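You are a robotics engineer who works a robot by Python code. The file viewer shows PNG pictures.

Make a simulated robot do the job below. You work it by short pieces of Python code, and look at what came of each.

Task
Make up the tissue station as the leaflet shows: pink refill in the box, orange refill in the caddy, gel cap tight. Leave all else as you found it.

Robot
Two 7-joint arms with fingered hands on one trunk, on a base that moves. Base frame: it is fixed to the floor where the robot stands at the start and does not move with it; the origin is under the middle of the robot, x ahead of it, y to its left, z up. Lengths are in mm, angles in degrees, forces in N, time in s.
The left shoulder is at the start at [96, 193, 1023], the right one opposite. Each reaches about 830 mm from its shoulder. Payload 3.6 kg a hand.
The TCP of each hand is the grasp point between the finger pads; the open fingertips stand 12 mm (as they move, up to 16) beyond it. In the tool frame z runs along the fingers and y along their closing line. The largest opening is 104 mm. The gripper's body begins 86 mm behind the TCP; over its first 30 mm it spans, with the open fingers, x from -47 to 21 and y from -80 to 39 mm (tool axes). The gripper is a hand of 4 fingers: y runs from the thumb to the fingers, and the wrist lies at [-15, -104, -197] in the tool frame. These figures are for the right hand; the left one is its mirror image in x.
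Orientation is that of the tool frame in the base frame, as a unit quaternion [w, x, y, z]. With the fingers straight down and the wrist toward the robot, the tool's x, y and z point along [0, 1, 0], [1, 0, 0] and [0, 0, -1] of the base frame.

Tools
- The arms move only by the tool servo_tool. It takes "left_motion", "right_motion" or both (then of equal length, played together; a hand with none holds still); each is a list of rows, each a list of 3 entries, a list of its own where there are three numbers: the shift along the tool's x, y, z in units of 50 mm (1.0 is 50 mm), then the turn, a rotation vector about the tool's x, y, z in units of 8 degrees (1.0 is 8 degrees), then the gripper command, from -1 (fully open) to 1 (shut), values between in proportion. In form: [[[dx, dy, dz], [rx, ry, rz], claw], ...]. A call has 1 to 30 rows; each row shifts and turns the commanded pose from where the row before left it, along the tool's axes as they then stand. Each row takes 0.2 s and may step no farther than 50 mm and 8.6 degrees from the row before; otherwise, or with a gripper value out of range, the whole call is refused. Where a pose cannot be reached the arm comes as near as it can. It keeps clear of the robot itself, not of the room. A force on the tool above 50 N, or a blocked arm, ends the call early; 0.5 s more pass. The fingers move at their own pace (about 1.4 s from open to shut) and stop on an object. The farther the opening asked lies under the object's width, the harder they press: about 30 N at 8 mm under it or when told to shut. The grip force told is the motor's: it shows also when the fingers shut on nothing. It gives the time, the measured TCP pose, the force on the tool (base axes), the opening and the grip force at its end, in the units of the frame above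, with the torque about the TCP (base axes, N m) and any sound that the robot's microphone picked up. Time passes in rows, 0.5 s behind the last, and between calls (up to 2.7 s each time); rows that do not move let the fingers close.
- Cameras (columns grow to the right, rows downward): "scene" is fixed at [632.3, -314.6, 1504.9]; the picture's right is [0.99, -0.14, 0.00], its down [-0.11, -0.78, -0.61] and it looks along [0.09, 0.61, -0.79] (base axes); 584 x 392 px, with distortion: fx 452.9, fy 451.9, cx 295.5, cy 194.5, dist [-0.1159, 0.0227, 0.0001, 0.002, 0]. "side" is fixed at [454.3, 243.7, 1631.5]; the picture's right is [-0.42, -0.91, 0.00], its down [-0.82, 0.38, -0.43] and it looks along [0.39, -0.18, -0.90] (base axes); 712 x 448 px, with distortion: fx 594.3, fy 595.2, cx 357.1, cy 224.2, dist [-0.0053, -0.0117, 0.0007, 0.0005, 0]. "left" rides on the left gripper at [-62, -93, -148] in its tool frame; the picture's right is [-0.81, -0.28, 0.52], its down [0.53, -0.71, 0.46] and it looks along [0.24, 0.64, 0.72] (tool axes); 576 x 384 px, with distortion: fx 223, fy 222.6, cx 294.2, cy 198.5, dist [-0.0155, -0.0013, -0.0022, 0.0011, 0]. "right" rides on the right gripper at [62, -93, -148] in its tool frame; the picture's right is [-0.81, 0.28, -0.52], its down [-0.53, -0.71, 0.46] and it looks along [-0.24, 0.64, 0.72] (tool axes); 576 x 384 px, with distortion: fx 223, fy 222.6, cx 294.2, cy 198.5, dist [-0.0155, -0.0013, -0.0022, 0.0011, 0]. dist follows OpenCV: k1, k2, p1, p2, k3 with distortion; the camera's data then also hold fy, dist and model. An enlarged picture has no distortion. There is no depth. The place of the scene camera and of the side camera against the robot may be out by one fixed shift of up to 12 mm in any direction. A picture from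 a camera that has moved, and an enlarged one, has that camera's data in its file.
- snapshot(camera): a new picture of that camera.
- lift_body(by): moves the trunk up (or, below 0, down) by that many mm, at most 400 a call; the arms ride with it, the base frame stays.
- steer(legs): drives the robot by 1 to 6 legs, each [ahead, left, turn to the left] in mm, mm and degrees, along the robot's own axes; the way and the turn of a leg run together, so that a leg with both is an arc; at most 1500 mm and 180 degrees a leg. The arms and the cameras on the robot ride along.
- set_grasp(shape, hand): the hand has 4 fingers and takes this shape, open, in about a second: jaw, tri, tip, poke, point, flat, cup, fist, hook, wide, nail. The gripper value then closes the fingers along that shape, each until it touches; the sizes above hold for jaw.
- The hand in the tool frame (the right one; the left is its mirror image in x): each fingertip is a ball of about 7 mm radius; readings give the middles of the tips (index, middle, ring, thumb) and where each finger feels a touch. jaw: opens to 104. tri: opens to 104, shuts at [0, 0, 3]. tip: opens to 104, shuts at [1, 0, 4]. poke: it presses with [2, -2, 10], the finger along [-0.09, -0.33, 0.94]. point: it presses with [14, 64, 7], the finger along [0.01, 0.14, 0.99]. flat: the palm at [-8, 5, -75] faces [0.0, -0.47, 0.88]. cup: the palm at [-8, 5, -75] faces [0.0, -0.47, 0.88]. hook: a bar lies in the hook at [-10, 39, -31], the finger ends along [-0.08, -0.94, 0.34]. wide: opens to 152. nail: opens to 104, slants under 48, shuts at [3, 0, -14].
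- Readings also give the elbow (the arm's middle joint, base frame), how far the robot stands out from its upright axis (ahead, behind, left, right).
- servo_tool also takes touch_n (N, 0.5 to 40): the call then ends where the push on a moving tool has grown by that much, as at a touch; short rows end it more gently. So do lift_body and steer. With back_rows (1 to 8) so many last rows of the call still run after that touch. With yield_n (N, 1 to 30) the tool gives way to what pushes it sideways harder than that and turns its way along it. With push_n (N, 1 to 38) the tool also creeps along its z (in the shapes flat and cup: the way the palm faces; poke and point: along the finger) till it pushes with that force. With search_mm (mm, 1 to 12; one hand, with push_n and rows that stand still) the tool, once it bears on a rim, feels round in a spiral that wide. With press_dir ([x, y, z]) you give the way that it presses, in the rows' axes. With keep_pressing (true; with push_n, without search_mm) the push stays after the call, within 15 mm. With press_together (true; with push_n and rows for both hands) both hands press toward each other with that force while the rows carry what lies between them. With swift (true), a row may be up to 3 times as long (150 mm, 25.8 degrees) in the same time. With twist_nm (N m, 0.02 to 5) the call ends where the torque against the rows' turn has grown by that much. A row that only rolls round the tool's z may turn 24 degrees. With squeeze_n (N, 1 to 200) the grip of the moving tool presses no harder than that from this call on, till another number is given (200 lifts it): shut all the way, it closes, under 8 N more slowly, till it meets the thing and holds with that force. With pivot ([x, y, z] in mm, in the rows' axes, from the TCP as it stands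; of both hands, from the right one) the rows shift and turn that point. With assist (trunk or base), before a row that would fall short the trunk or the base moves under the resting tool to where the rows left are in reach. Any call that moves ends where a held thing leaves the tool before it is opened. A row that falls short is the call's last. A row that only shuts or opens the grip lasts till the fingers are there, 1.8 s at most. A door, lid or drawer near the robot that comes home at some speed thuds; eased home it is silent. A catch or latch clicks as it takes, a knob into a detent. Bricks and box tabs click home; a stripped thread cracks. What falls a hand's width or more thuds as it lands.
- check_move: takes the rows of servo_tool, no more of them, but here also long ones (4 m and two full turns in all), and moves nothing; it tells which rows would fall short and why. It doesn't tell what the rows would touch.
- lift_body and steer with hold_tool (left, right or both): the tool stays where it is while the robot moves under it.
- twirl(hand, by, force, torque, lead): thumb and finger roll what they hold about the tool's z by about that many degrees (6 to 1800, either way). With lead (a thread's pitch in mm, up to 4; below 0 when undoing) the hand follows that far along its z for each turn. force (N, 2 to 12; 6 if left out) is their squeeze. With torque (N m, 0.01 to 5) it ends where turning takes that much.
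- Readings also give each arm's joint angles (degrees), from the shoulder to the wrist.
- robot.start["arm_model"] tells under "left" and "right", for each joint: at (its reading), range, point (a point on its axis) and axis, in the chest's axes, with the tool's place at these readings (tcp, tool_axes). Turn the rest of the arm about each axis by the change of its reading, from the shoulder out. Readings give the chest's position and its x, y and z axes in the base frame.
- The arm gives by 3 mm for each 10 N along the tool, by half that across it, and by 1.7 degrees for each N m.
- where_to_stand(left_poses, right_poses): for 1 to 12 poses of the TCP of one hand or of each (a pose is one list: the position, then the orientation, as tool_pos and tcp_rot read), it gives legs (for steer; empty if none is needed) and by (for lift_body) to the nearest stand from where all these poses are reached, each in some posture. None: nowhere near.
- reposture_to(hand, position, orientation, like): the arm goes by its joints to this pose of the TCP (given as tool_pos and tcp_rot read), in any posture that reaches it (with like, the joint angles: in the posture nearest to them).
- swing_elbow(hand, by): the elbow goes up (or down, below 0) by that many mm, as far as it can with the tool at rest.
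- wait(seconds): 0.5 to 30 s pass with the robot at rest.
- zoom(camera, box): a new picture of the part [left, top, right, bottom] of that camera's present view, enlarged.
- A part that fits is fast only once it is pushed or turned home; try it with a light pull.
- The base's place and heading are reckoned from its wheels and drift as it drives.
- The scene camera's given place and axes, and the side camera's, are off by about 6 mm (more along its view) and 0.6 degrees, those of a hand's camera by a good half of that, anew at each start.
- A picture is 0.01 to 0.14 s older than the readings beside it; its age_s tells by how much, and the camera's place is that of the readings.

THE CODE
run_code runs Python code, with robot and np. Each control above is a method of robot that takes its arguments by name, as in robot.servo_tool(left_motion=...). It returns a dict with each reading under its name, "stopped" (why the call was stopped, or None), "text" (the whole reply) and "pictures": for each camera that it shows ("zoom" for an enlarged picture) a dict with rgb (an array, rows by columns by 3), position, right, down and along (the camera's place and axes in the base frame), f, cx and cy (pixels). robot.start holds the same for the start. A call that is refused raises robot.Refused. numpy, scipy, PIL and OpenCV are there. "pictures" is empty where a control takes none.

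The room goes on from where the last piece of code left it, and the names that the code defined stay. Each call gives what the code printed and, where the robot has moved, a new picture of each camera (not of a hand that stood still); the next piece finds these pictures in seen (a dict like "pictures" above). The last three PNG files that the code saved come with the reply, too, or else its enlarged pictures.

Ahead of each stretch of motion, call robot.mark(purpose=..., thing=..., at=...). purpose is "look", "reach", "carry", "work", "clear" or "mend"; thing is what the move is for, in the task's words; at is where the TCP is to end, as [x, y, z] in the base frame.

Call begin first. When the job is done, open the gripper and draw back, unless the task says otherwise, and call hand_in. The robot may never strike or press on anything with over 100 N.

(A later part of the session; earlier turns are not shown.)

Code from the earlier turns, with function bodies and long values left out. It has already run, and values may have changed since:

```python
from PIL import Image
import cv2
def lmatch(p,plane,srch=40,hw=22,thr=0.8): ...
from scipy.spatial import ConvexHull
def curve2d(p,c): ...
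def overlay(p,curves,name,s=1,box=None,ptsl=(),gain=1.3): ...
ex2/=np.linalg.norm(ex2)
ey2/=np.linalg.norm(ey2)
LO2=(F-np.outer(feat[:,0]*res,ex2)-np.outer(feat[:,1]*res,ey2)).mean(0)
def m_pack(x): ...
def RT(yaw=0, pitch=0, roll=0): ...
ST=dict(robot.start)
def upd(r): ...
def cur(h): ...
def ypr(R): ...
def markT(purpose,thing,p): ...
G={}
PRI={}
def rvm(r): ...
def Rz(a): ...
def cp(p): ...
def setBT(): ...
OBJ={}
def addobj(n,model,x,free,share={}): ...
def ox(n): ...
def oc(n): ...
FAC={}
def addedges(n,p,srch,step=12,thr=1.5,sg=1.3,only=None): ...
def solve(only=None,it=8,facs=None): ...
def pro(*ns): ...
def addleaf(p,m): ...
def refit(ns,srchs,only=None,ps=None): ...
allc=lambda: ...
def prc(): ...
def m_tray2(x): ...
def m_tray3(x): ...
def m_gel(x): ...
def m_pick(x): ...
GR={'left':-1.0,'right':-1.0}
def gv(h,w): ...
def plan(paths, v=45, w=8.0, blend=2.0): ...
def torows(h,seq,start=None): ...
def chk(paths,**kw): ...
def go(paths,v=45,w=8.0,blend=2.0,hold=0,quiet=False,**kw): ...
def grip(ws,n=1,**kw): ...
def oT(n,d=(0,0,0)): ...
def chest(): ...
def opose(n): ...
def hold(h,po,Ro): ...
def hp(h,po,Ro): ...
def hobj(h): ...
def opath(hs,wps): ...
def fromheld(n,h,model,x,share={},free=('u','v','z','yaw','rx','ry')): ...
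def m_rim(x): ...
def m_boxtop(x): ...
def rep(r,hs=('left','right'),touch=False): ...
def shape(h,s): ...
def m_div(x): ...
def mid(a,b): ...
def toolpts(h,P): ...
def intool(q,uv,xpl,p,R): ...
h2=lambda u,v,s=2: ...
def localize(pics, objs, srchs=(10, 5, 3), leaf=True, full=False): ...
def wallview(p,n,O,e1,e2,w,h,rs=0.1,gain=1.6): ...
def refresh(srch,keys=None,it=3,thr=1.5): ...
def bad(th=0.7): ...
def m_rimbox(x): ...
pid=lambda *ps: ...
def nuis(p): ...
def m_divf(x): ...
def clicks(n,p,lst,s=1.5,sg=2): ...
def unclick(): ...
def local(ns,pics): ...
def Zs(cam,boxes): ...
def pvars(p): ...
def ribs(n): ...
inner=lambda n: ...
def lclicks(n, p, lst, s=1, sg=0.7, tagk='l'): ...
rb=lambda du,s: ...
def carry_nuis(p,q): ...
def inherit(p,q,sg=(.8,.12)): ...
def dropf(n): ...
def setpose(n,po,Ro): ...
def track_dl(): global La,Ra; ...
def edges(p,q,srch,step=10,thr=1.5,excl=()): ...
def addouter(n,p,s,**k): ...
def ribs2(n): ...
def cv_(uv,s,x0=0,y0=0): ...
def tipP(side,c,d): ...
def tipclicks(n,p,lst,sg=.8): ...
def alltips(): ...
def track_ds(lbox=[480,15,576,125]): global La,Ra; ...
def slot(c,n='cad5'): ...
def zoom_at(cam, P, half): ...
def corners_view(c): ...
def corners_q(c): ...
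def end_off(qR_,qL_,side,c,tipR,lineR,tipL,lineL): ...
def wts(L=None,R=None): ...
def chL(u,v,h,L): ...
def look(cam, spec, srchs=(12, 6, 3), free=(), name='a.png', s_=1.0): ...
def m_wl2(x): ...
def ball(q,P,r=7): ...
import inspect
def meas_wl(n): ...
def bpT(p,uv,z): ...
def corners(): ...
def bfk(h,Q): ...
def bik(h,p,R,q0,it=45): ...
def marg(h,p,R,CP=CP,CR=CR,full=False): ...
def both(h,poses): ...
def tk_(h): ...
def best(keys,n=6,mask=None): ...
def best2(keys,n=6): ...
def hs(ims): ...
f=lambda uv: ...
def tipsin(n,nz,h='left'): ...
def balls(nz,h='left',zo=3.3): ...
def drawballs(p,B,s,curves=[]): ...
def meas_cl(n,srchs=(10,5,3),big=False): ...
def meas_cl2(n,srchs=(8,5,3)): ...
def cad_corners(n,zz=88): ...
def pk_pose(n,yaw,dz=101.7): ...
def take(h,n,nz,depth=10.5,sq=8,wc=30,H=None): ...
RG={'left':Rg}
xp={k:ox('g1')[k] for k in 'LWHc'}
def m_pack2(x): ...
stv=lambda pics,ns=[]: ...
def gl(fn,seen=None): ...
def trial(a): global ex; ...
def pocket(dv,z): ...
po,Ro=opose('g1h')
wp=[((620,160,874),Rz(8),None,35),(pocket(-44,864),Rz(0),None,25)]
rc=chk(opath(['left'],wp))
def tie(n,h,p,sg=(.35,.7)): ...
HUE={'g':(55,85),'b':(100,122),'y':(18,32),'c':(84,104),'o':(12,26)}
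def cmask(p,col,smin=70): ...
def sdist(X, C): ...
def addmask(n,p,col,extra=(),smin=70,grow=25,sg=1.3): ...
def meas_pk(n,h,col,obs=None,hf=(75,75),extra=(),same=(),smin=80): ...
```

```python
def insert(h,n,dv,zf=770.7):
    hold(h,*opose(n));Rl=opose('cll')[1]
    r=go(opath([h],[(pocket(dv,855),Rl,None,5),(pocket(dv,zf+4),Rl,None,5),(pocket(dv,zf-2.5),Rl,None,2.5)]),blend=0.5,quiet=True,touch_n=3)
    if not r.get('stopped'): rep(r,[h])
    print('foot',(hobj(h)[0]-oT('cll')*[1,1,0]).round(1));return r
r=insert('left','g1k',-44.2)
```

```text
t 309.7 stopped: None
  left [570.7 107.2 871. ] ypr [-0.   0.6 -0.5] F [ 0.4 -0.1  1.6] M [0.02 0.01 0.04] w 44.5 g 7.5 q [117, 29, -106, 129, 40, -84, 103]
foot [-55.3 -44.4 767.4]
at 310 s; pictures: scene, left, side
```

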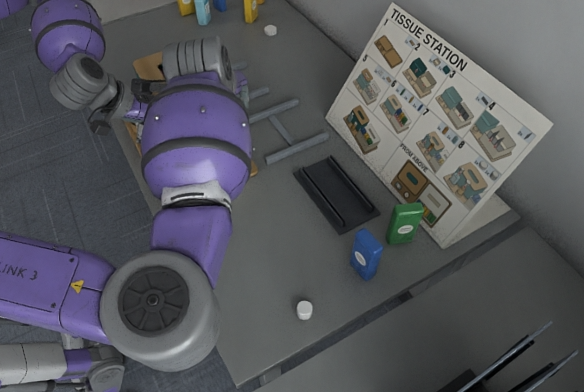

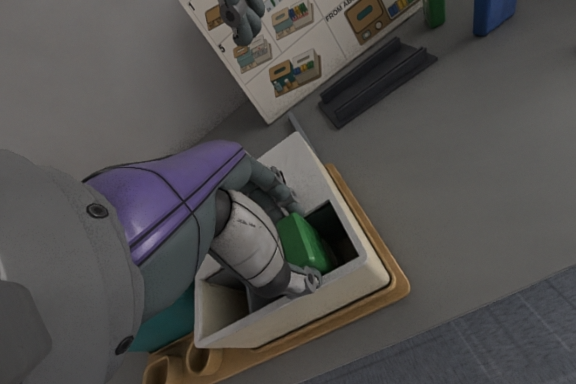

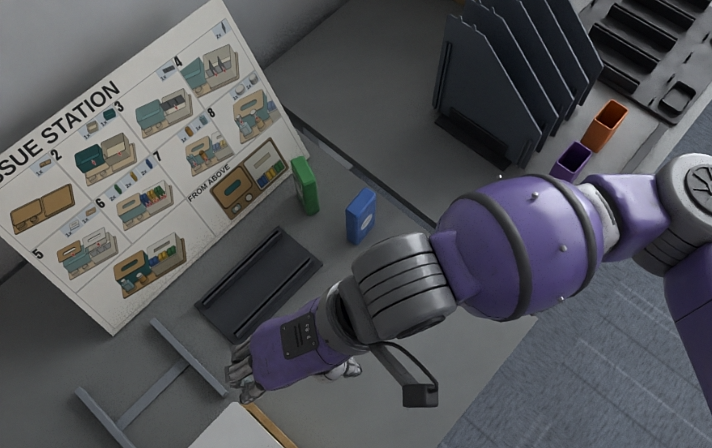

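```python
p0,R0_=cur('left');markT('clear','green pocket pack',p0+[0,0,35])
r=grip({'left':64},1)
r=go({'left':[(p0+[0,0,35],R0_,None,15)]},blend=0.5,quiet=True);rep(r,['left'],touch=True)
addobj('g1f',m_pack,dict(xp,u=569,v=107.3,z=770.7,yaw=0,rx=0,ry=0),['u','v','yaw','z','rx','ry'])
for k,sg in(('z',.5),('rx',1),('ry',1)): PRI['g1f.'+k]=(G['g1f.'+k],sg)
pb=zoom_at('right',oT('g1f',(0,0,80)),60);pb2=zoom_at('right',oT('cll',(-20,0,0)),125);pb2['pid']=pb['pid']
pa=zoom_at('left',oT('g1f',(0,0,80)),75);pa2=zoom_at('left',oT('cll',(0,-10,0)),230);pa2['pid']=pa['pid']
for s in(6,3):
    for p in(pa2,pb2): addedges('cll',p,s)
    solve(local([],[pa,pb]),it=3)
for g in(20,8):
    for p in(pa,pb): addmask('g1f',p,'g',(),80,g)
    solve(local(['g1f'],[]),it=6)
pro('g1f');Image.fromarray(hs([overlay(cp(p),oc('g1f')+oc('cll'),None,1.3) for p in(pa,pb)])).save('a.png')
shape('right','tri')
pg,Rg=pk_pose('g2',ox('g2')['yaw']);RG['right']=Rg
markT('reach','green pocket pack',pg)
wp={'left':[((610,250,915),RT(0,0,0),None,40),((650,345,895),RT(0,0.5,0),None,40),((653,352,882),RT(0,0.5,0),None,18)],
    'right':[((760,-130,960),RT(15),85,45),(pg+[-25,12,48],Rg,68,45),(pg+[0,0,23],Rg,66,18)]}
rc=chk(wp)
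if 'every row is in reach' in rc['text']: r=go(wp,blend=2)
```

```text
t 311.0 stopped: None
  left [570.3 107.4 870.5] ypr [-0.   0.5 -0.5] F [ 0.3 -0.5 -0.8] M [ 0.01 -0.03  0.01] w 64.0 g 0.1 q [117, 29, -106, 129, 40, -84, 103]
t 312.0 stopped: None
  left [568.1 107.4 906.7] ypr [-0.   0.5 -0.5] F [-1.1 -0.5  0.1] M [ 0.04 -0.03  0.01] w 64.6 g 0.0 q [120, 30, -103, 130, 45, -86, 101]
g1f {'u': '569.5±0.3', 'v': '109.8±0.8', 'yaw': '0.3±0.3', 'z': '770.2±0.3', 'rx': '1.5±0.5', 'ry': '-0.1±0.2'} [('le', 39, 0.33), ('ri', 61, 0.85)]
t 312.9 stopped: None
  right [646.7   2.8 980.9] ypr [53.5 -0.   0.1] F [-0.5 -0.2  0.5] M [ 0.    0.   -0.03] w 97.7 g 0.1 q [110, 52, -74, 114, 80, -64, 13]
[[9.3, 56.0, 4.3], [-8.6, 58.6, 3.5], [-25.2, -6.7, -51.8], [0.3, -59.0, 3.0]]
14 rows; every row is in reach
left fingertips at the last pose, as now bent (base frame): [[510.0, 582.0, 877.0], [503.0, 598.0, 877.0], [454.0, 595.0, 937.0], [433.0, 560.0, 877.0]]
right fingertips at the last pose, as now bent (base frame): [[963.0, 126.0, 878.0], [966.0, 108.0, 878.0], [900.0, 92.0, 936.0], [848.0, 116.0, 880.0]]
t 316.5 stopped: None
  left [655.2 352.6 881.4] ypr [-0.2  0.7 -0.1] F [ 0.4  0.  -0.2] M [-0.01 -0.04  0.02] w 64.6 g 0.1 q [119, 65, -104, 113, 52, -52, 58]
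  right [ 888.1 -237.7  882.1] ypr [-21.8  -0.3   0. ] F [ 0.2  0.5 -0.2] M [0.02 0.05 0.01] w 68.6 g 0.1 q [106, 35, -75, 48, 52, -60, 45]
at 316 s; pictures: scene, right, left, side, a.png
```

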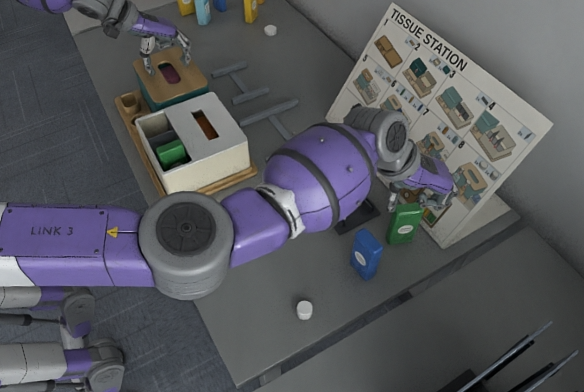

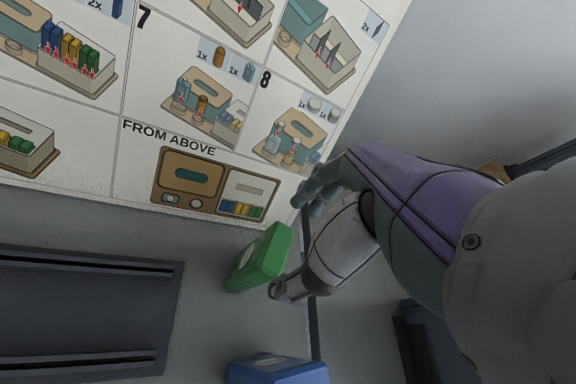

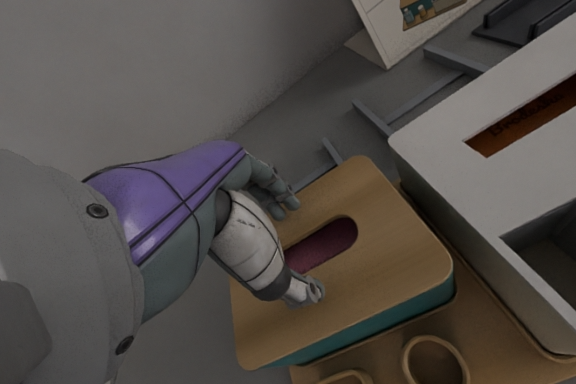

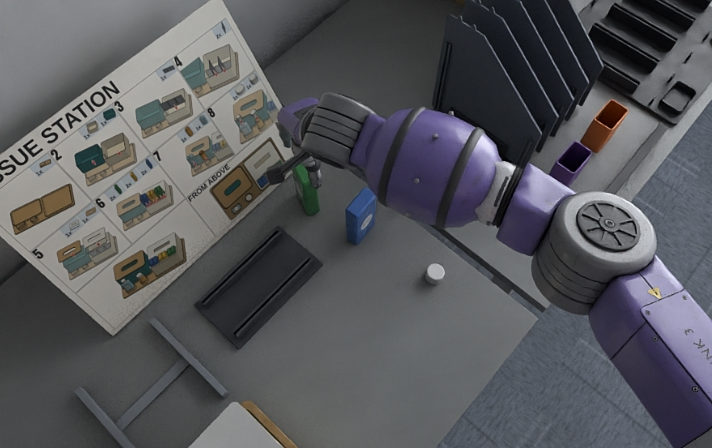

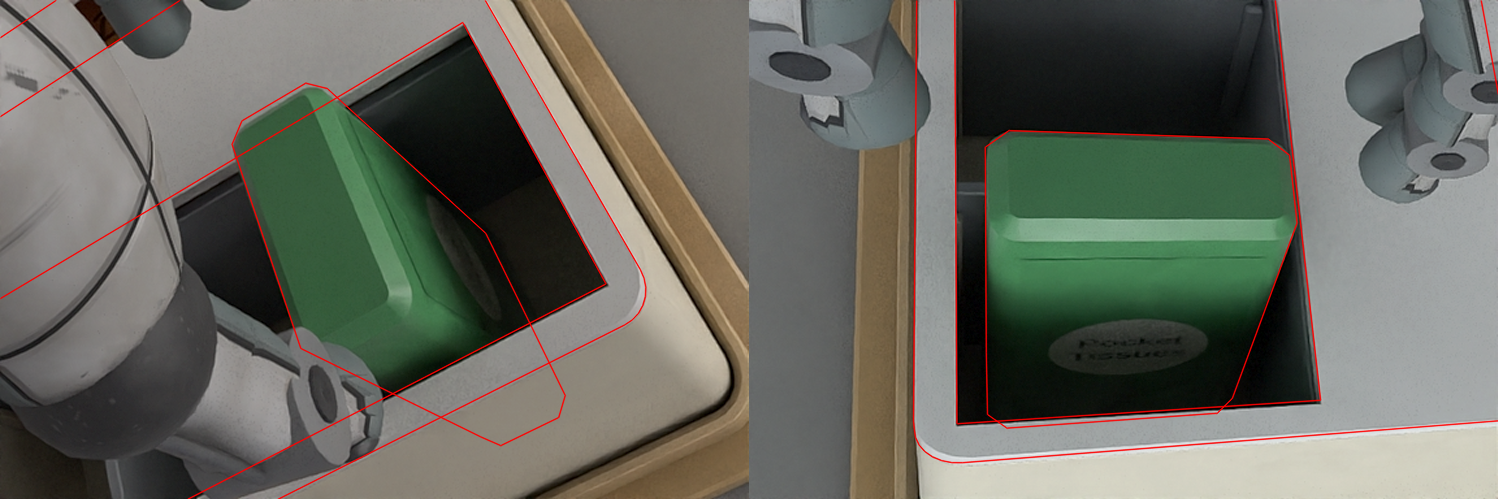

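```python
p0,R0_=cur('left');markT('work','wooden lid',p0-[0,0,9])
r=go({'left':[((653.5,352.5,865),RT(0,0.5,0),None,2.5)]},blend=0.3,quiet=True,touch_n=20);print(r['text'][:300]);rep(r,['left'],touch=True)
def over(h,n,col,fixed=('side','scene'),hf=90,smin=80,ref=None):
    pa=zoom_at(h,oT(n,(0,0,60)),hf)
    if ref is None:
        pa2=zoom_at(h,(1000,-120,870) if h=='right' else (1020,0,880),190);pa2['pid']=pa['pid']
        m=lmatch(cp(pa2),(LO2,ex2,ey2),thr=0.75)
        if len(m)>=10: addleaf(pa2,m);solve(local([],[pa]),it=3)
    fx=[zoom_at(c,oT(n,(0,0,70)),40) for c in fixed]
    for g in(30,12,6):
        addmask(n,pa,col,(),smin,g);solve(local([n] if g<20 and fixed else [],[pa]),it=4)
    nz=nuis(pa);pro(n);print(nz.round(1),tipsin(n,nz,h))
    Image.fromarray(hs([drawballs(p,balls(nz,h),1.0,oc(n)) for p in[pa]+fx])).save('b.png');return nz
nz=over('right','g2','g')
```

```text
t: 318.5
left_tool_pos: [471.0, 573.6, 872.3]
left_tcp_rot: [0.004, 0.559, 0.829, 0.001]
left_ft_force: [0.0, 1.1, 17.6]
left_moment: [-0.23, 0.52, 0.03]
left_width: 65.7
left_grasp_force: 0.0
left_shape: tri
left_fingertips: [[-8.4, 39.6, 4.1], [9.3, 39.1, 4.7], [24.6, -6.6, -56.5], [1.0, -40.5, 3.
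t 318.5 stopped: None
  left [655.8 351.5 872.3] ypr [-0.2  0.4 -0.3] F [ 0.4  1.  17.6] M [-0.02  0.57  0.03] w 65.7 g 0.0 q [118, 65, -104, 112, 52, -52, 58]
  > left_touch: [[-11.8, 41.9, 12.1], [11.9, 37.5, 12.1], -, [-2.9, -45.2, 11.2]]
g2 {'u': '885.7±0.1', 'v': '-235.4±0.1', 'yaw': '-22.0±0.2', 'H': '105.4±0.1', 'z': '757.6±1.9'} [('sc', 52, 0.96), ('si', 59, 0.93), ('le', 34, 0.97), ('ri', 49, 0.84)]
[ 1.8 -2.   1.6] [array([ 44.5,   7. , 118.9]), array([ 44.1, -11.1, 118.6]), array([ -2.4, -27.8, 178.1]), array([-36.3,  -3.4, 120.8])]
at 318 s; pictures: scene, left, side, b.png
```

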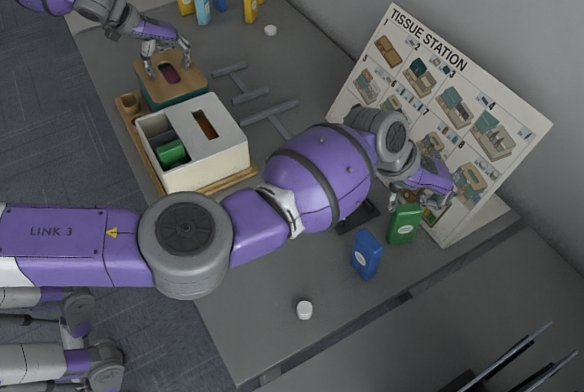

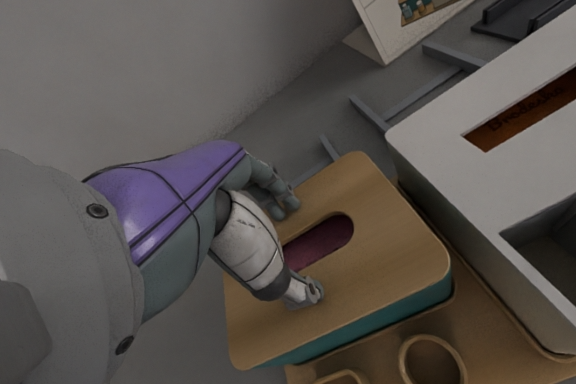

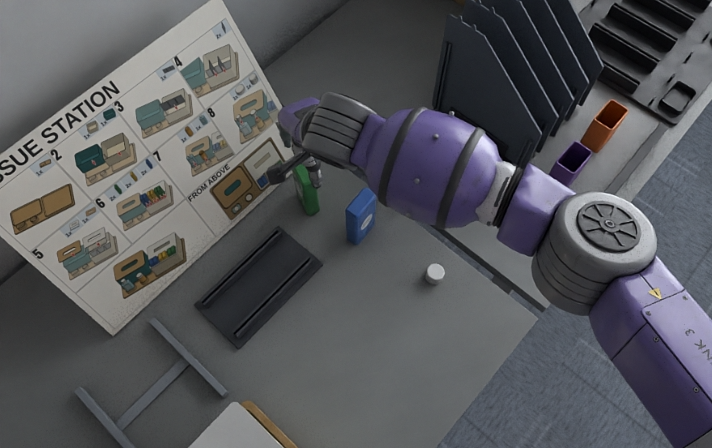

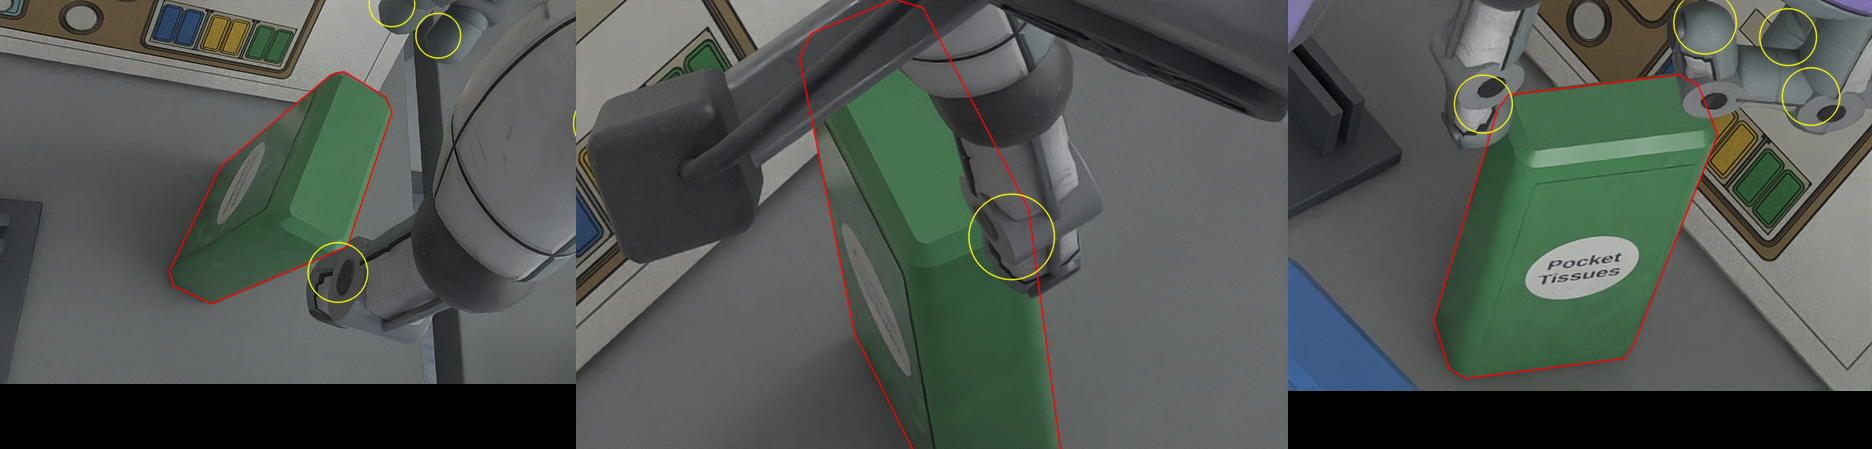

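```python
nz=np.array([0.5,-2,0.]);h='right';n='g2'
po,Ro=opose(n);T=np.array(tipsin(n,nz,h));c=(T[0]+T[1])/4+T[3]/2;p0,_=cur(h);pt=p0+Ro@(np.array([0,0,105.4-9.5])-c)
pl,Rl=cur('left');markT('reach','green pocket pack',pt)
r=go({h:[(pt+[0,0,9],RG[h],None,8),(pt,RG[h],None,5)],'left':[(pl+[0,0,15],Rl,None),(pl+[0,0,28],Rl,None)]},blend=0.5)
def close(h,sq=8,wc=30):
    r=robot.servo_tool(**{h+'_motion':[[[0,0,0],[0,0,0],gv(h,wc)]]},squeeze_n=sq);GR[h]=gv(h,wc);rep(r,[h],touch=True);print(ST[h+'_fingertips']);return r
r=close(h);hold(h,po-nz,Ro)
if 42<ST[h+'_width']<55:
    o0=po-nz;markT('carry','green pocket pack',(569,82,872))
    wp=opath([h],[(o0+[-1,0,12],Ro,None,8),(o0+[-15,25,70],Rz(-18),None,25),((720,-70,868),Rz(-8),None,45),(pocket(-95,868)+[20,0,0],Rz(0),None,45),(pocket(-70,864),Rz(0),None,18)])
    ob=np.array([650,400,985.])
    wp['left']=[(pl+[0,0,34],Rl,None),(pl+[0,10,55],RT(-12),None),(ob+[0,-15,-20],RT(-35),None),(ob,RT(-53),None),(ob,RT(-55),None)]
    rc=chk(wp)
    if 'every row is in reach' in rc['text']:
        r=go(wp,blend=2,hold=1,quiet=True);rep(r,touch=True)
        pa,pb=meas_pk('g2i','right','g',hf=(75,50),same=['g1f'],extra=['g1f'])
```

```text
t 319.9 stopped: None
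  right [ 885.9 -232.8  858.7] ypr [-22.4  -0.3  -0. ] F [ 0.6 -0.7 -0.5] M [-0.02 -0.01  0.03] w 68.6 g 0.1 q [104, 35, -75, 47, 51, -58, 47]
  left [652.7 353.6 892.6] ypr [-0.2  0.6 -0.1] F [-0.5  0.7 -0.1] M [ 0.01 -0.   -0.03] w 63.7 g 0.0 q [121, 66, -105, 114, 54, -53, 57]
t 321.4 stopped: None
  right [ 885.9 -232.5  858.7] ypr [-22.4  -0.3  -0. ] F [ 0.1 -0.7  0.2] M [-0.01  0.01  0.01] w 44.3 g 7.8 q [104, 34, -75, 47, 51, -58, 47]
  > right_touch: [[8.1, 23.6, 4.0], [-7.5, 21.7, 3.7], -, [-0.8, -27.9, 3.1]]
[[9.3, 28.0, 4.4], [-8.1, 27.3, 4.1], [-25.3, -6.9, -60.8], [-0.3, -33.2, 3.0]]
17 rows; every row is in reach
left fingertips at the last pose, as now bent (base frame): [[477.0, 587.0, 982.0], [486.0, 602.0, 981.0], [457.0, 641.0, 1041.0], [415.0, 638.0, 982.0]]
right fingertips at the last pose, as now bent (base frame): [[514.0, 310.0, 959.0], [520.0, 294.0, 959.0], [494.0, 266.0, 1024.0], [461.0, 279.0, 960.0]]
t 325.4 stopped: None
  left [651.3 398.6 985.3] ypr [-54.7  -0.    0. ] F [0.2 0.  0.1] M [ 0.04 -0.03  0.01] w 63.7 g 0.1 q [126, 67, -95, 87, 118, -64, -44]
  right [567.9  82.8 961.3] ypr [-0.   0.1 -0.1] F [0.2 0.6 0.6] M [-0.01 -0.02  0.01] w 44.3 g 7.6 q [119, 26, -89, 129, 55, -102, 104]
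  > right_touch: [[9.3, 22.9, 4.0], [-7.1, 21.8, 3.8], -, [0.8, -27.5, 2.8]]
g2i {'u': '567.4±0.1', 'v': '81.2±0.4', 'z': '857.0±0.5', 'yaw': '1.0±0.3', 'rx': '-0.3±0.2', 'ry': '-0.1±0.1'} [('ri', 56, 0.64), ('le', 74, 0.65)]
[ 1.6 -2.1 -0.7] [ 3.2  2.7 -0. ] bottom in lid frame [-57.7 -70.1   2.3] thumb [-30.9  -0.7  97.3]
at 325 s; pictures: scene, right, left, side, a.png
```

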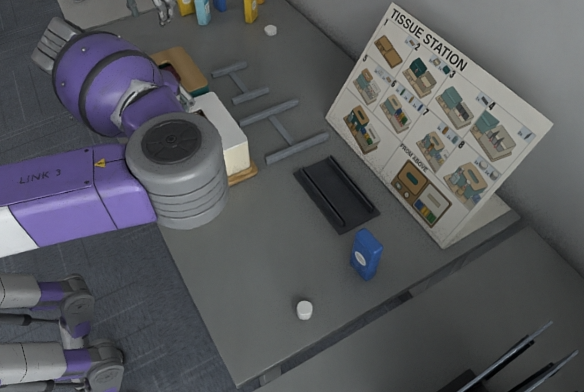

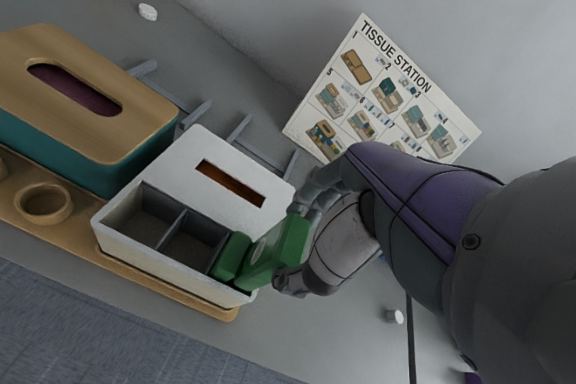

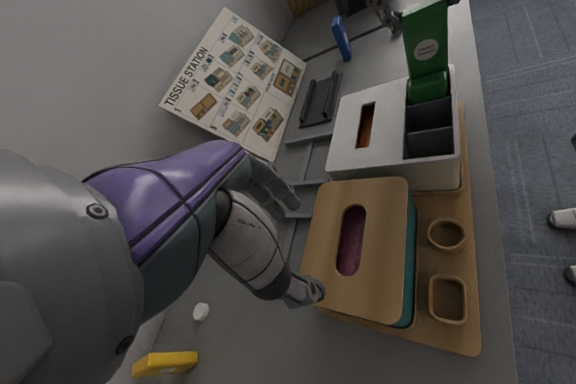

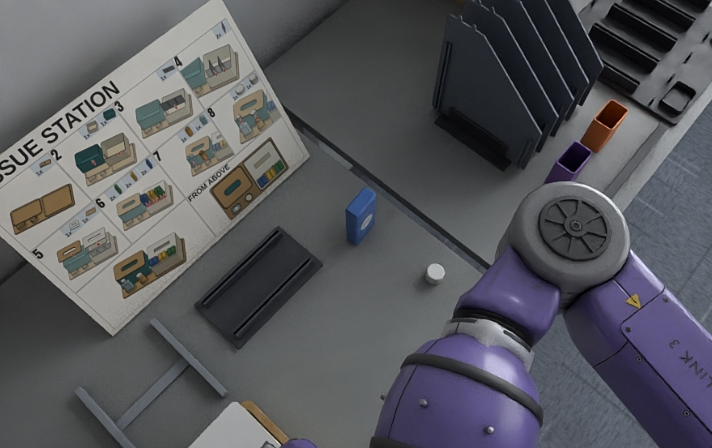

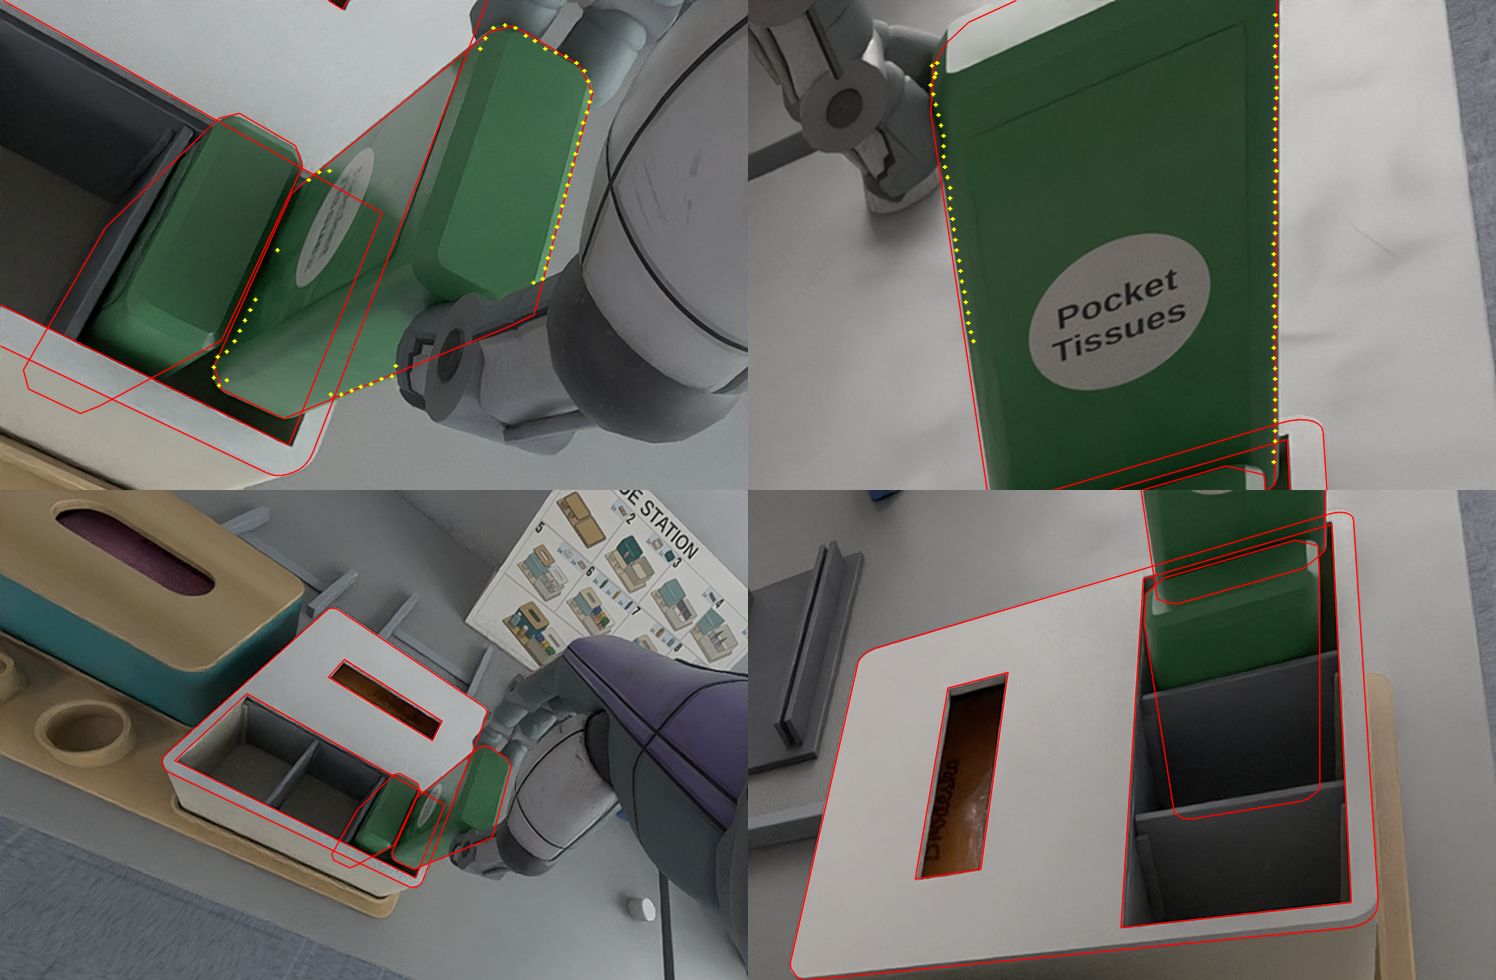

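```python
def insert(h,n,dv,zf=770.7):
    hold(h,*opose(n));Rl=opose('cll')[1];z0=ox(n)['z']
    r=go(opath([h],[(pocket(dv,min(855,z0-3)),Rl,None,4),(pocket(dv,zf+4),Rl,None,5),(pocket(dv,zf-2),Rl,None,2.5)]),blend=0.5,quiet=True,touch_n=3)
    if not r.get('stopped'): rep(r,[h])
    ft=hobj(h)[0]-oT('cll')*[1,1,0];print('foot',ft.round(1));return ft
def release(h,thing,up=35,w=64):
    p0,R0_=cur(h);markT('clear',thing,p0+[0,0,up])
    r=robot.servo_tool(**{h+'_motion':[[[0,0,0],[0,0,0],gv(h,w)]]});GR[h]=gv(h,w);upd(r);return p0,R0_
ft=insert('right','g2i',-69.7)
if ft[2]<775:
    p0,R0_=release('right','green pocket pack')
    pg,Rg=pk_pose('b1',ox('b1')['yaw']-180);RG['right']=Rg;markT('reach','blue pocket pack',pg)
    wp={'right':[(p0+[0,0,32],R0_,None,15),((650,-60,925),RT(-35),None,45),(pg+[-12,25,45],Rg,66,45),(pg+[0,0,23],Rg,66,18)]}
    rc=chk(wp)
    if 'every row is in reach' in rc['text']:
        r=go(wp,blend=1.5)
        pa=zoom_at('left',oT('cll',(-40,-20,0)),60);Image.fromarray(pa['rgb']).save('a.png')
```

```text
t 329.7 stopped: None
  right [569.8  81.9 875.5] ypr [-1.  -0.3  0.1] F [-0.4 -1.2 -0.8] M [-0.   -0.03  0.  ] w 43.8 g 8.0 q [111, 25, -99, 127, 42, -96, 108]
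foot [-56.4 -70.8 771.2]
17 rows; every row is in reach
right fingertips at the last pose, as now bent (base frame): [[842.0, 31.0, 878.0], [827.0, 22.0, 878.0], [791.0, 56.0, 938.0], [799.0, 97.0, 879.0]]
t 335.0 stopped: None
  right [ 781.7 -254.7  882.1] ypr [-85.5   0.1   0.2] F [-0.5 -0.8 -0.1] M [-0.   -0.03  0.02] w 65.5 g 0.1 q [111, 38, -89, 64, 53, -100, 116]
at 335 s; pictures: scene, right, side, a.png
```

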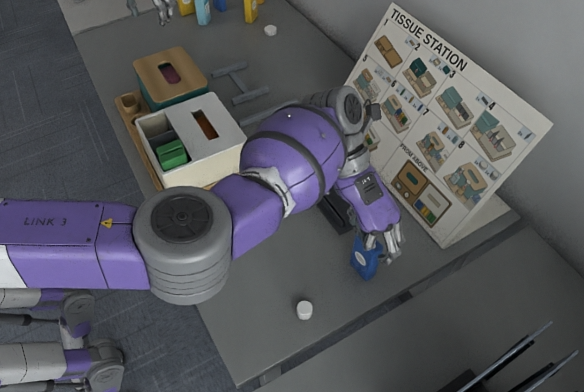

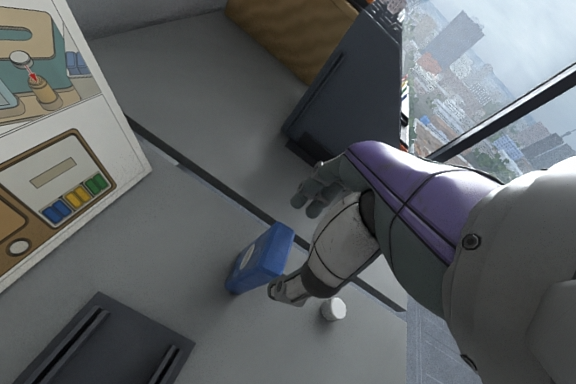

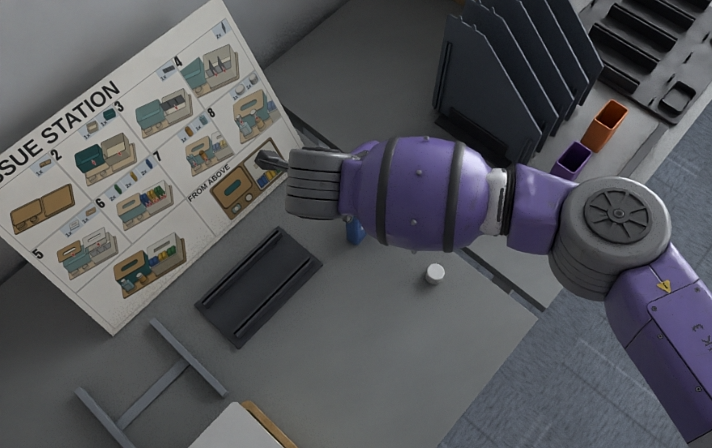

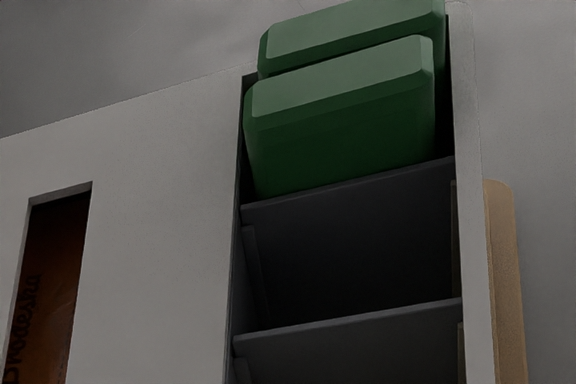

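```python
nz=over('right','b1','b',fixed=('scene',),smin=100)
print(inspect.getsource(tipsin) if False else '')
```

```text
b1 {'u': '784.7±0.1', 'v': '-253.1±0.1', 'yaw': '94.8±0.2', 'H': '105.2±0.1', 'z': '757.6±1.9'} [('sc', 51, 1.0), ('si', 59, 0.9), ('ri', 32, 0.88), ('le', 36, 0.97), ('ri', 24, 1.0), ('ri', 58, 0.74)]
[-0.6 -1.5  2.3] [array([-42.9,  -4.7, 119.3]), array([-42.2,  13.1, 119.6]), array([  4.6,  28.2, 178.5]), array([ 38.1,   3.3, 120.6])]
at 335 s; pictures: b.png
```

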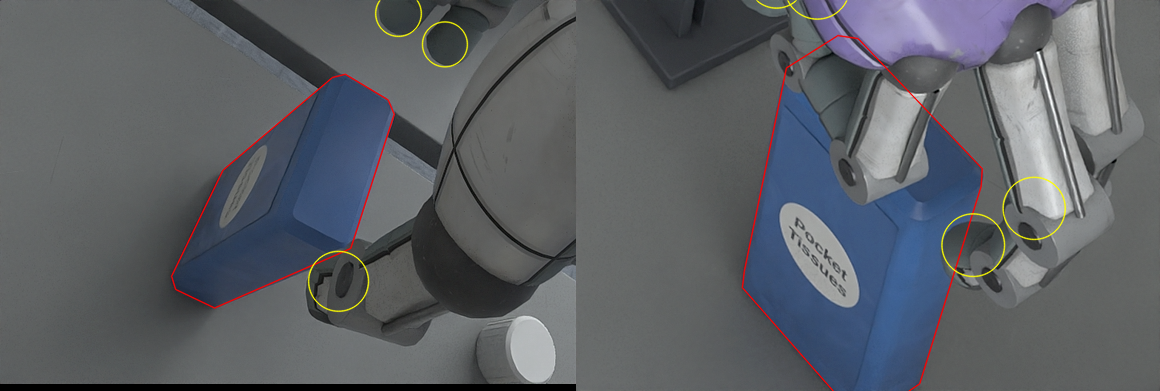

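```python
nz[2]=1.0
def take(h,n,nz,depth=9.5,sq=8,wc=30,H=None):
    po,Ro=opose(n);T=np.array(tipsin(n,nz,h));H=H or ox(n)['H']
    c=(T[0]+T[1])/4+T[3]/2;p0,R0_=cur(h);pt=p0+Ro@(np.array([0,0,H-depth])-c)
    r=go({h:[(pt+[0,0,12],RG[h],None,7),(pt,RG[h],None,6)]},blend=0.5,quiet=True,touch_n=3)
    if r.get('stopped'): return False
    close(h,sq,wc)
    p,R=cur(h);ya=ypr(RG[h])[0];Rn=Rz(ya) if abs(((ox(n)['yaw']-ya+180)%360)-180)>90 else Ro
    hold(h,po-nz,Rn);return True
ok=take('right','b1',nz)
if ok and 42<ST['right_width']<55:
    o0,R_=hobj('right');markT('carry','blue pocket pack',(569,221,872))
    wp=opath(['right'],[(o0+[0,1,12],R_,None,8),(o0+[-15,30,70],Rz(-75),None,25),((700,-50,872),Rz(-40),None,45),((650,150,876),Rz(-8),None,45),((585,217,874),Rz(0),None,35),(pocket(70.2,867),Rz(0),None,15)])
    rc=chk(wp)
    if 'every row is in reach' in rc['text']:
        r=go(wp,blend=2,hold=1,quiet=True);rep(r,['right'],touch=True)
        pa,pb=meas_pk('b1i','right','b',hf=(75,70),smin=100)
```

```text
t 337.8 stopped: None
  right [ 786.2 -252.3  859.4] ypr [-85.4   0.1   0.2] F [ 0.  -0.2 -0.2] M [-0.01 -0.02  0.01] w 45.1 g 7.5 q [108, 36, -89, 61, 52, -97, 116]
  > right_touch: [[6.3, 24.3, 4.1], [-7.6, 24.2, 3.5], -, [0.6, -27.7, 3.5]]
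[[8.9, 29.0, 4.2], [-8.8, 29.9, 4.3], [-24.6, -7.7, -60.1], [0.2, -32.2, 2.6]]
20 rows; every row is in reach
right fingertips at the last pose, as now bent (base frame): [[463.0, 442.0, 967.0], [470.0, 425.0, 967.0], [443.0, 397.0, 1031.0], [410.0, 411.0, 968.0]]
t 342.1 stopped: None
  right [571.6 222.2 971.5] ypr [-0.2 -0.4  0.4] F [-1.1  0.3  0. ] M [ 0.   -0.02 -0.01] w 45.7 g 8.1 q [121, 0, -90, 104, 57, -100, 106]
  > right_touch: [[7.5, 23.8, 3.4], [-6.6, 24.5, 4.1], -, [0.2, -25.4, 2.4]]
b1i {'u': '569.9±0.2', 'v': '221.0±0.3', 'z': '867.1±0.5', 'yaw': '0.8±0.3', 'rx': '-0.1±0.2', 'ry': '1.1±0.2'} [('ri', 67, 0.72), ('le', 103, 0.56)]
[ 1.3 -0.4 -2.6] [ 0.9  3.4 -2.3] bottom in lid frame [-55.   69.7  12.4] thumb [-31.1   1.3  95.5]
at 342 s; pictures: scene, right, side, a.png
```

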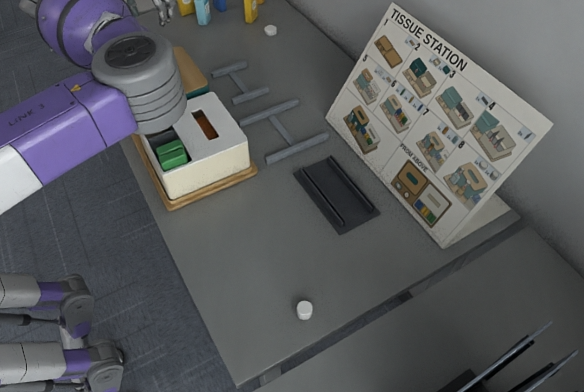

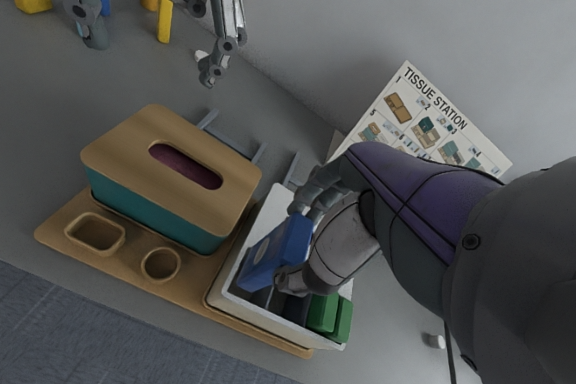

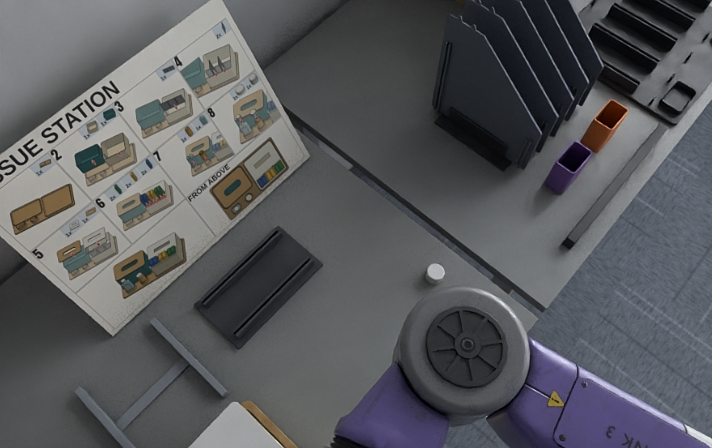

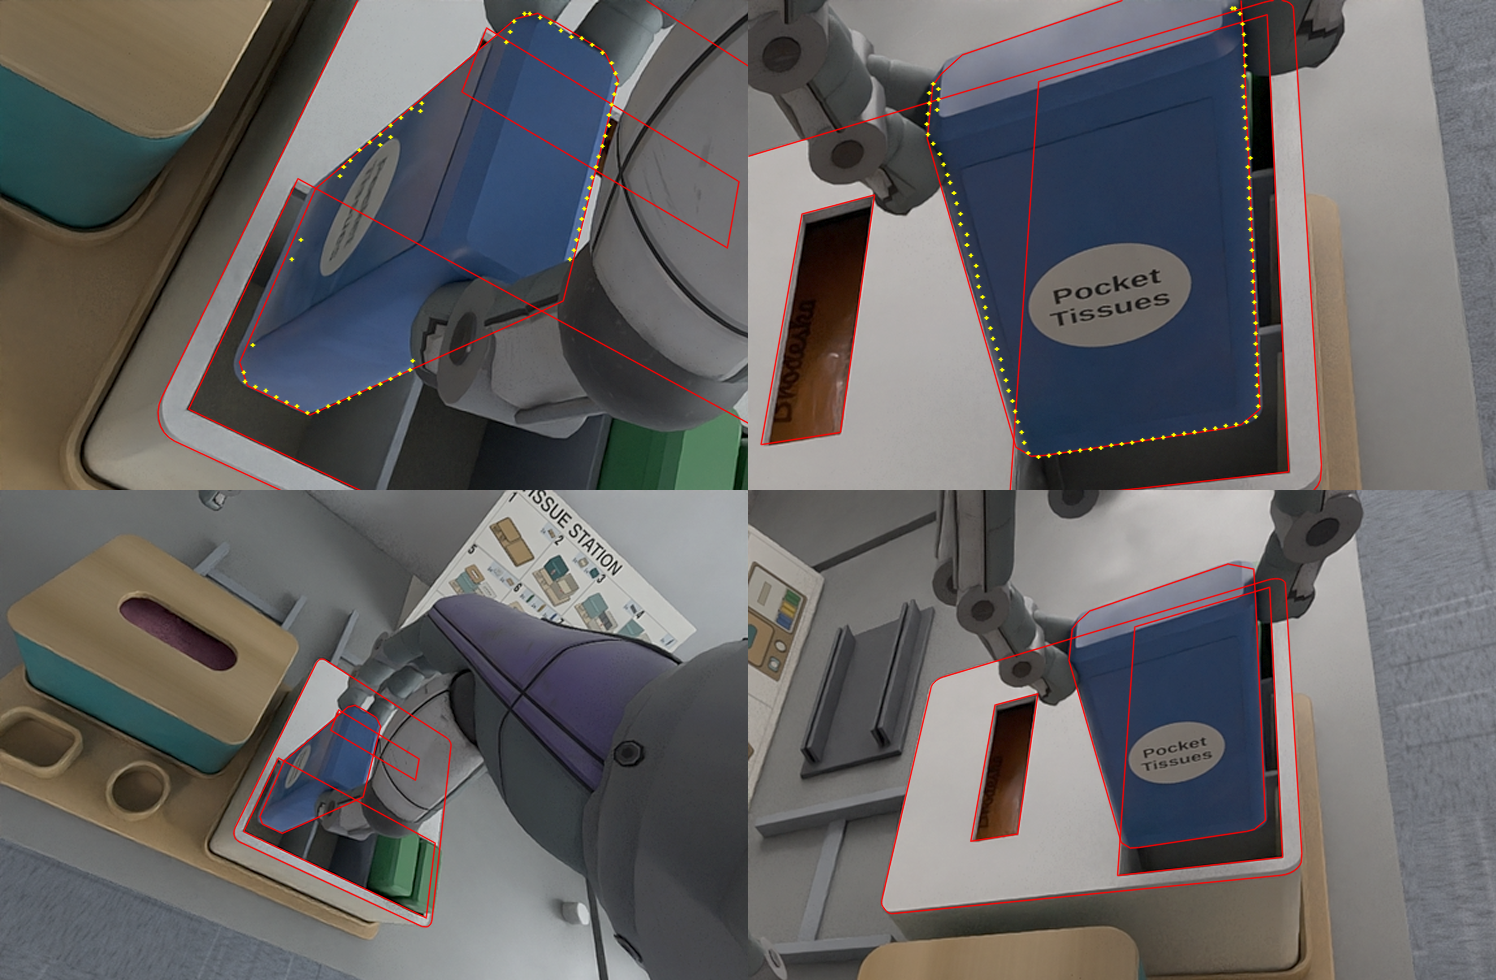

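```python
sk=[zoom_at('left',(551,357,790),75),zoom_at('right',(551,357,790),80)];sk[0]['pid']=pb['pid'];sk[1]['pid']=pa['pid']
ft=insert('right','b1i',70.3)
if ft[2]<775:
    p0,R0_=release('right','blue pocket pack')
    pg=oT('gcap',(0,0,20));markT('reach','gel cap',pg)
    wp={'right':[(p0+[0,0,36],R0_,None,15),((590,60,925),RT(-5),None,45),(pg+[-12,40,75],RT(-15),None,45)]}
    rc=chk(wp)
    if 'every row is in reach' in rc['text']:
        r=go(wp,blend=1.5);shape('right','tip')
        pa=zoom_at('left',oT('cll',(-40,20,0)),75)
        Image.fromarray(hs([pa['rgb']]+[overlay(cp(p),[],None,1.2) for p in sk])[:,:1990]).save('a.png')
```

```text
t 347.1 stopped: None
  right [566.5 223.7 871.6] ypr [-0.8  0.8  0.4] F [-0.3 -1.4 -0.3] M [ 0.02 -0.03 -0.02] w 44.7 g 8.1 q [112, -1, -101, 102, 46, -95, 112]
foot [-57.9  71.2 767.2]
15 rows; every row is in reach
right fingertips at the last pose, as now bent (base frame): [[710.0, 38.0, 850.0], [712.0, 21.0, 850.0], [668.0, 0.0, 910.0], [632.0, 21.0, 851.0]]
t 351.9 stopped: None
  right [ 634.6 -232.9  854.1] ypr [-15.    0.2   0.2] F [-0.1 -0.4  0.5] M [-0.02 -0.02  0.  ] w 64.6 g 0.1 q [110, 78, -101, 124, 39, -64, 81]
t 352.8 stopped: None
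  right [ 634.5 -232.4  854.1] ypr [-15.    0.2   0.2] F [0.2 0.2 0. ] M [0.01 0.01 0.01] w 97.6 g 0.1 q [110, 78, -101, 124, 39, -64, 81]
[[1.8, 58.8, 2.7], [-9.4, -2.6, -43.5], [-25.3, -6.9, -55.7], [-0.3, -58.8, 2.4]]
at 353 s; pictures: scene, right, side, a.png
```

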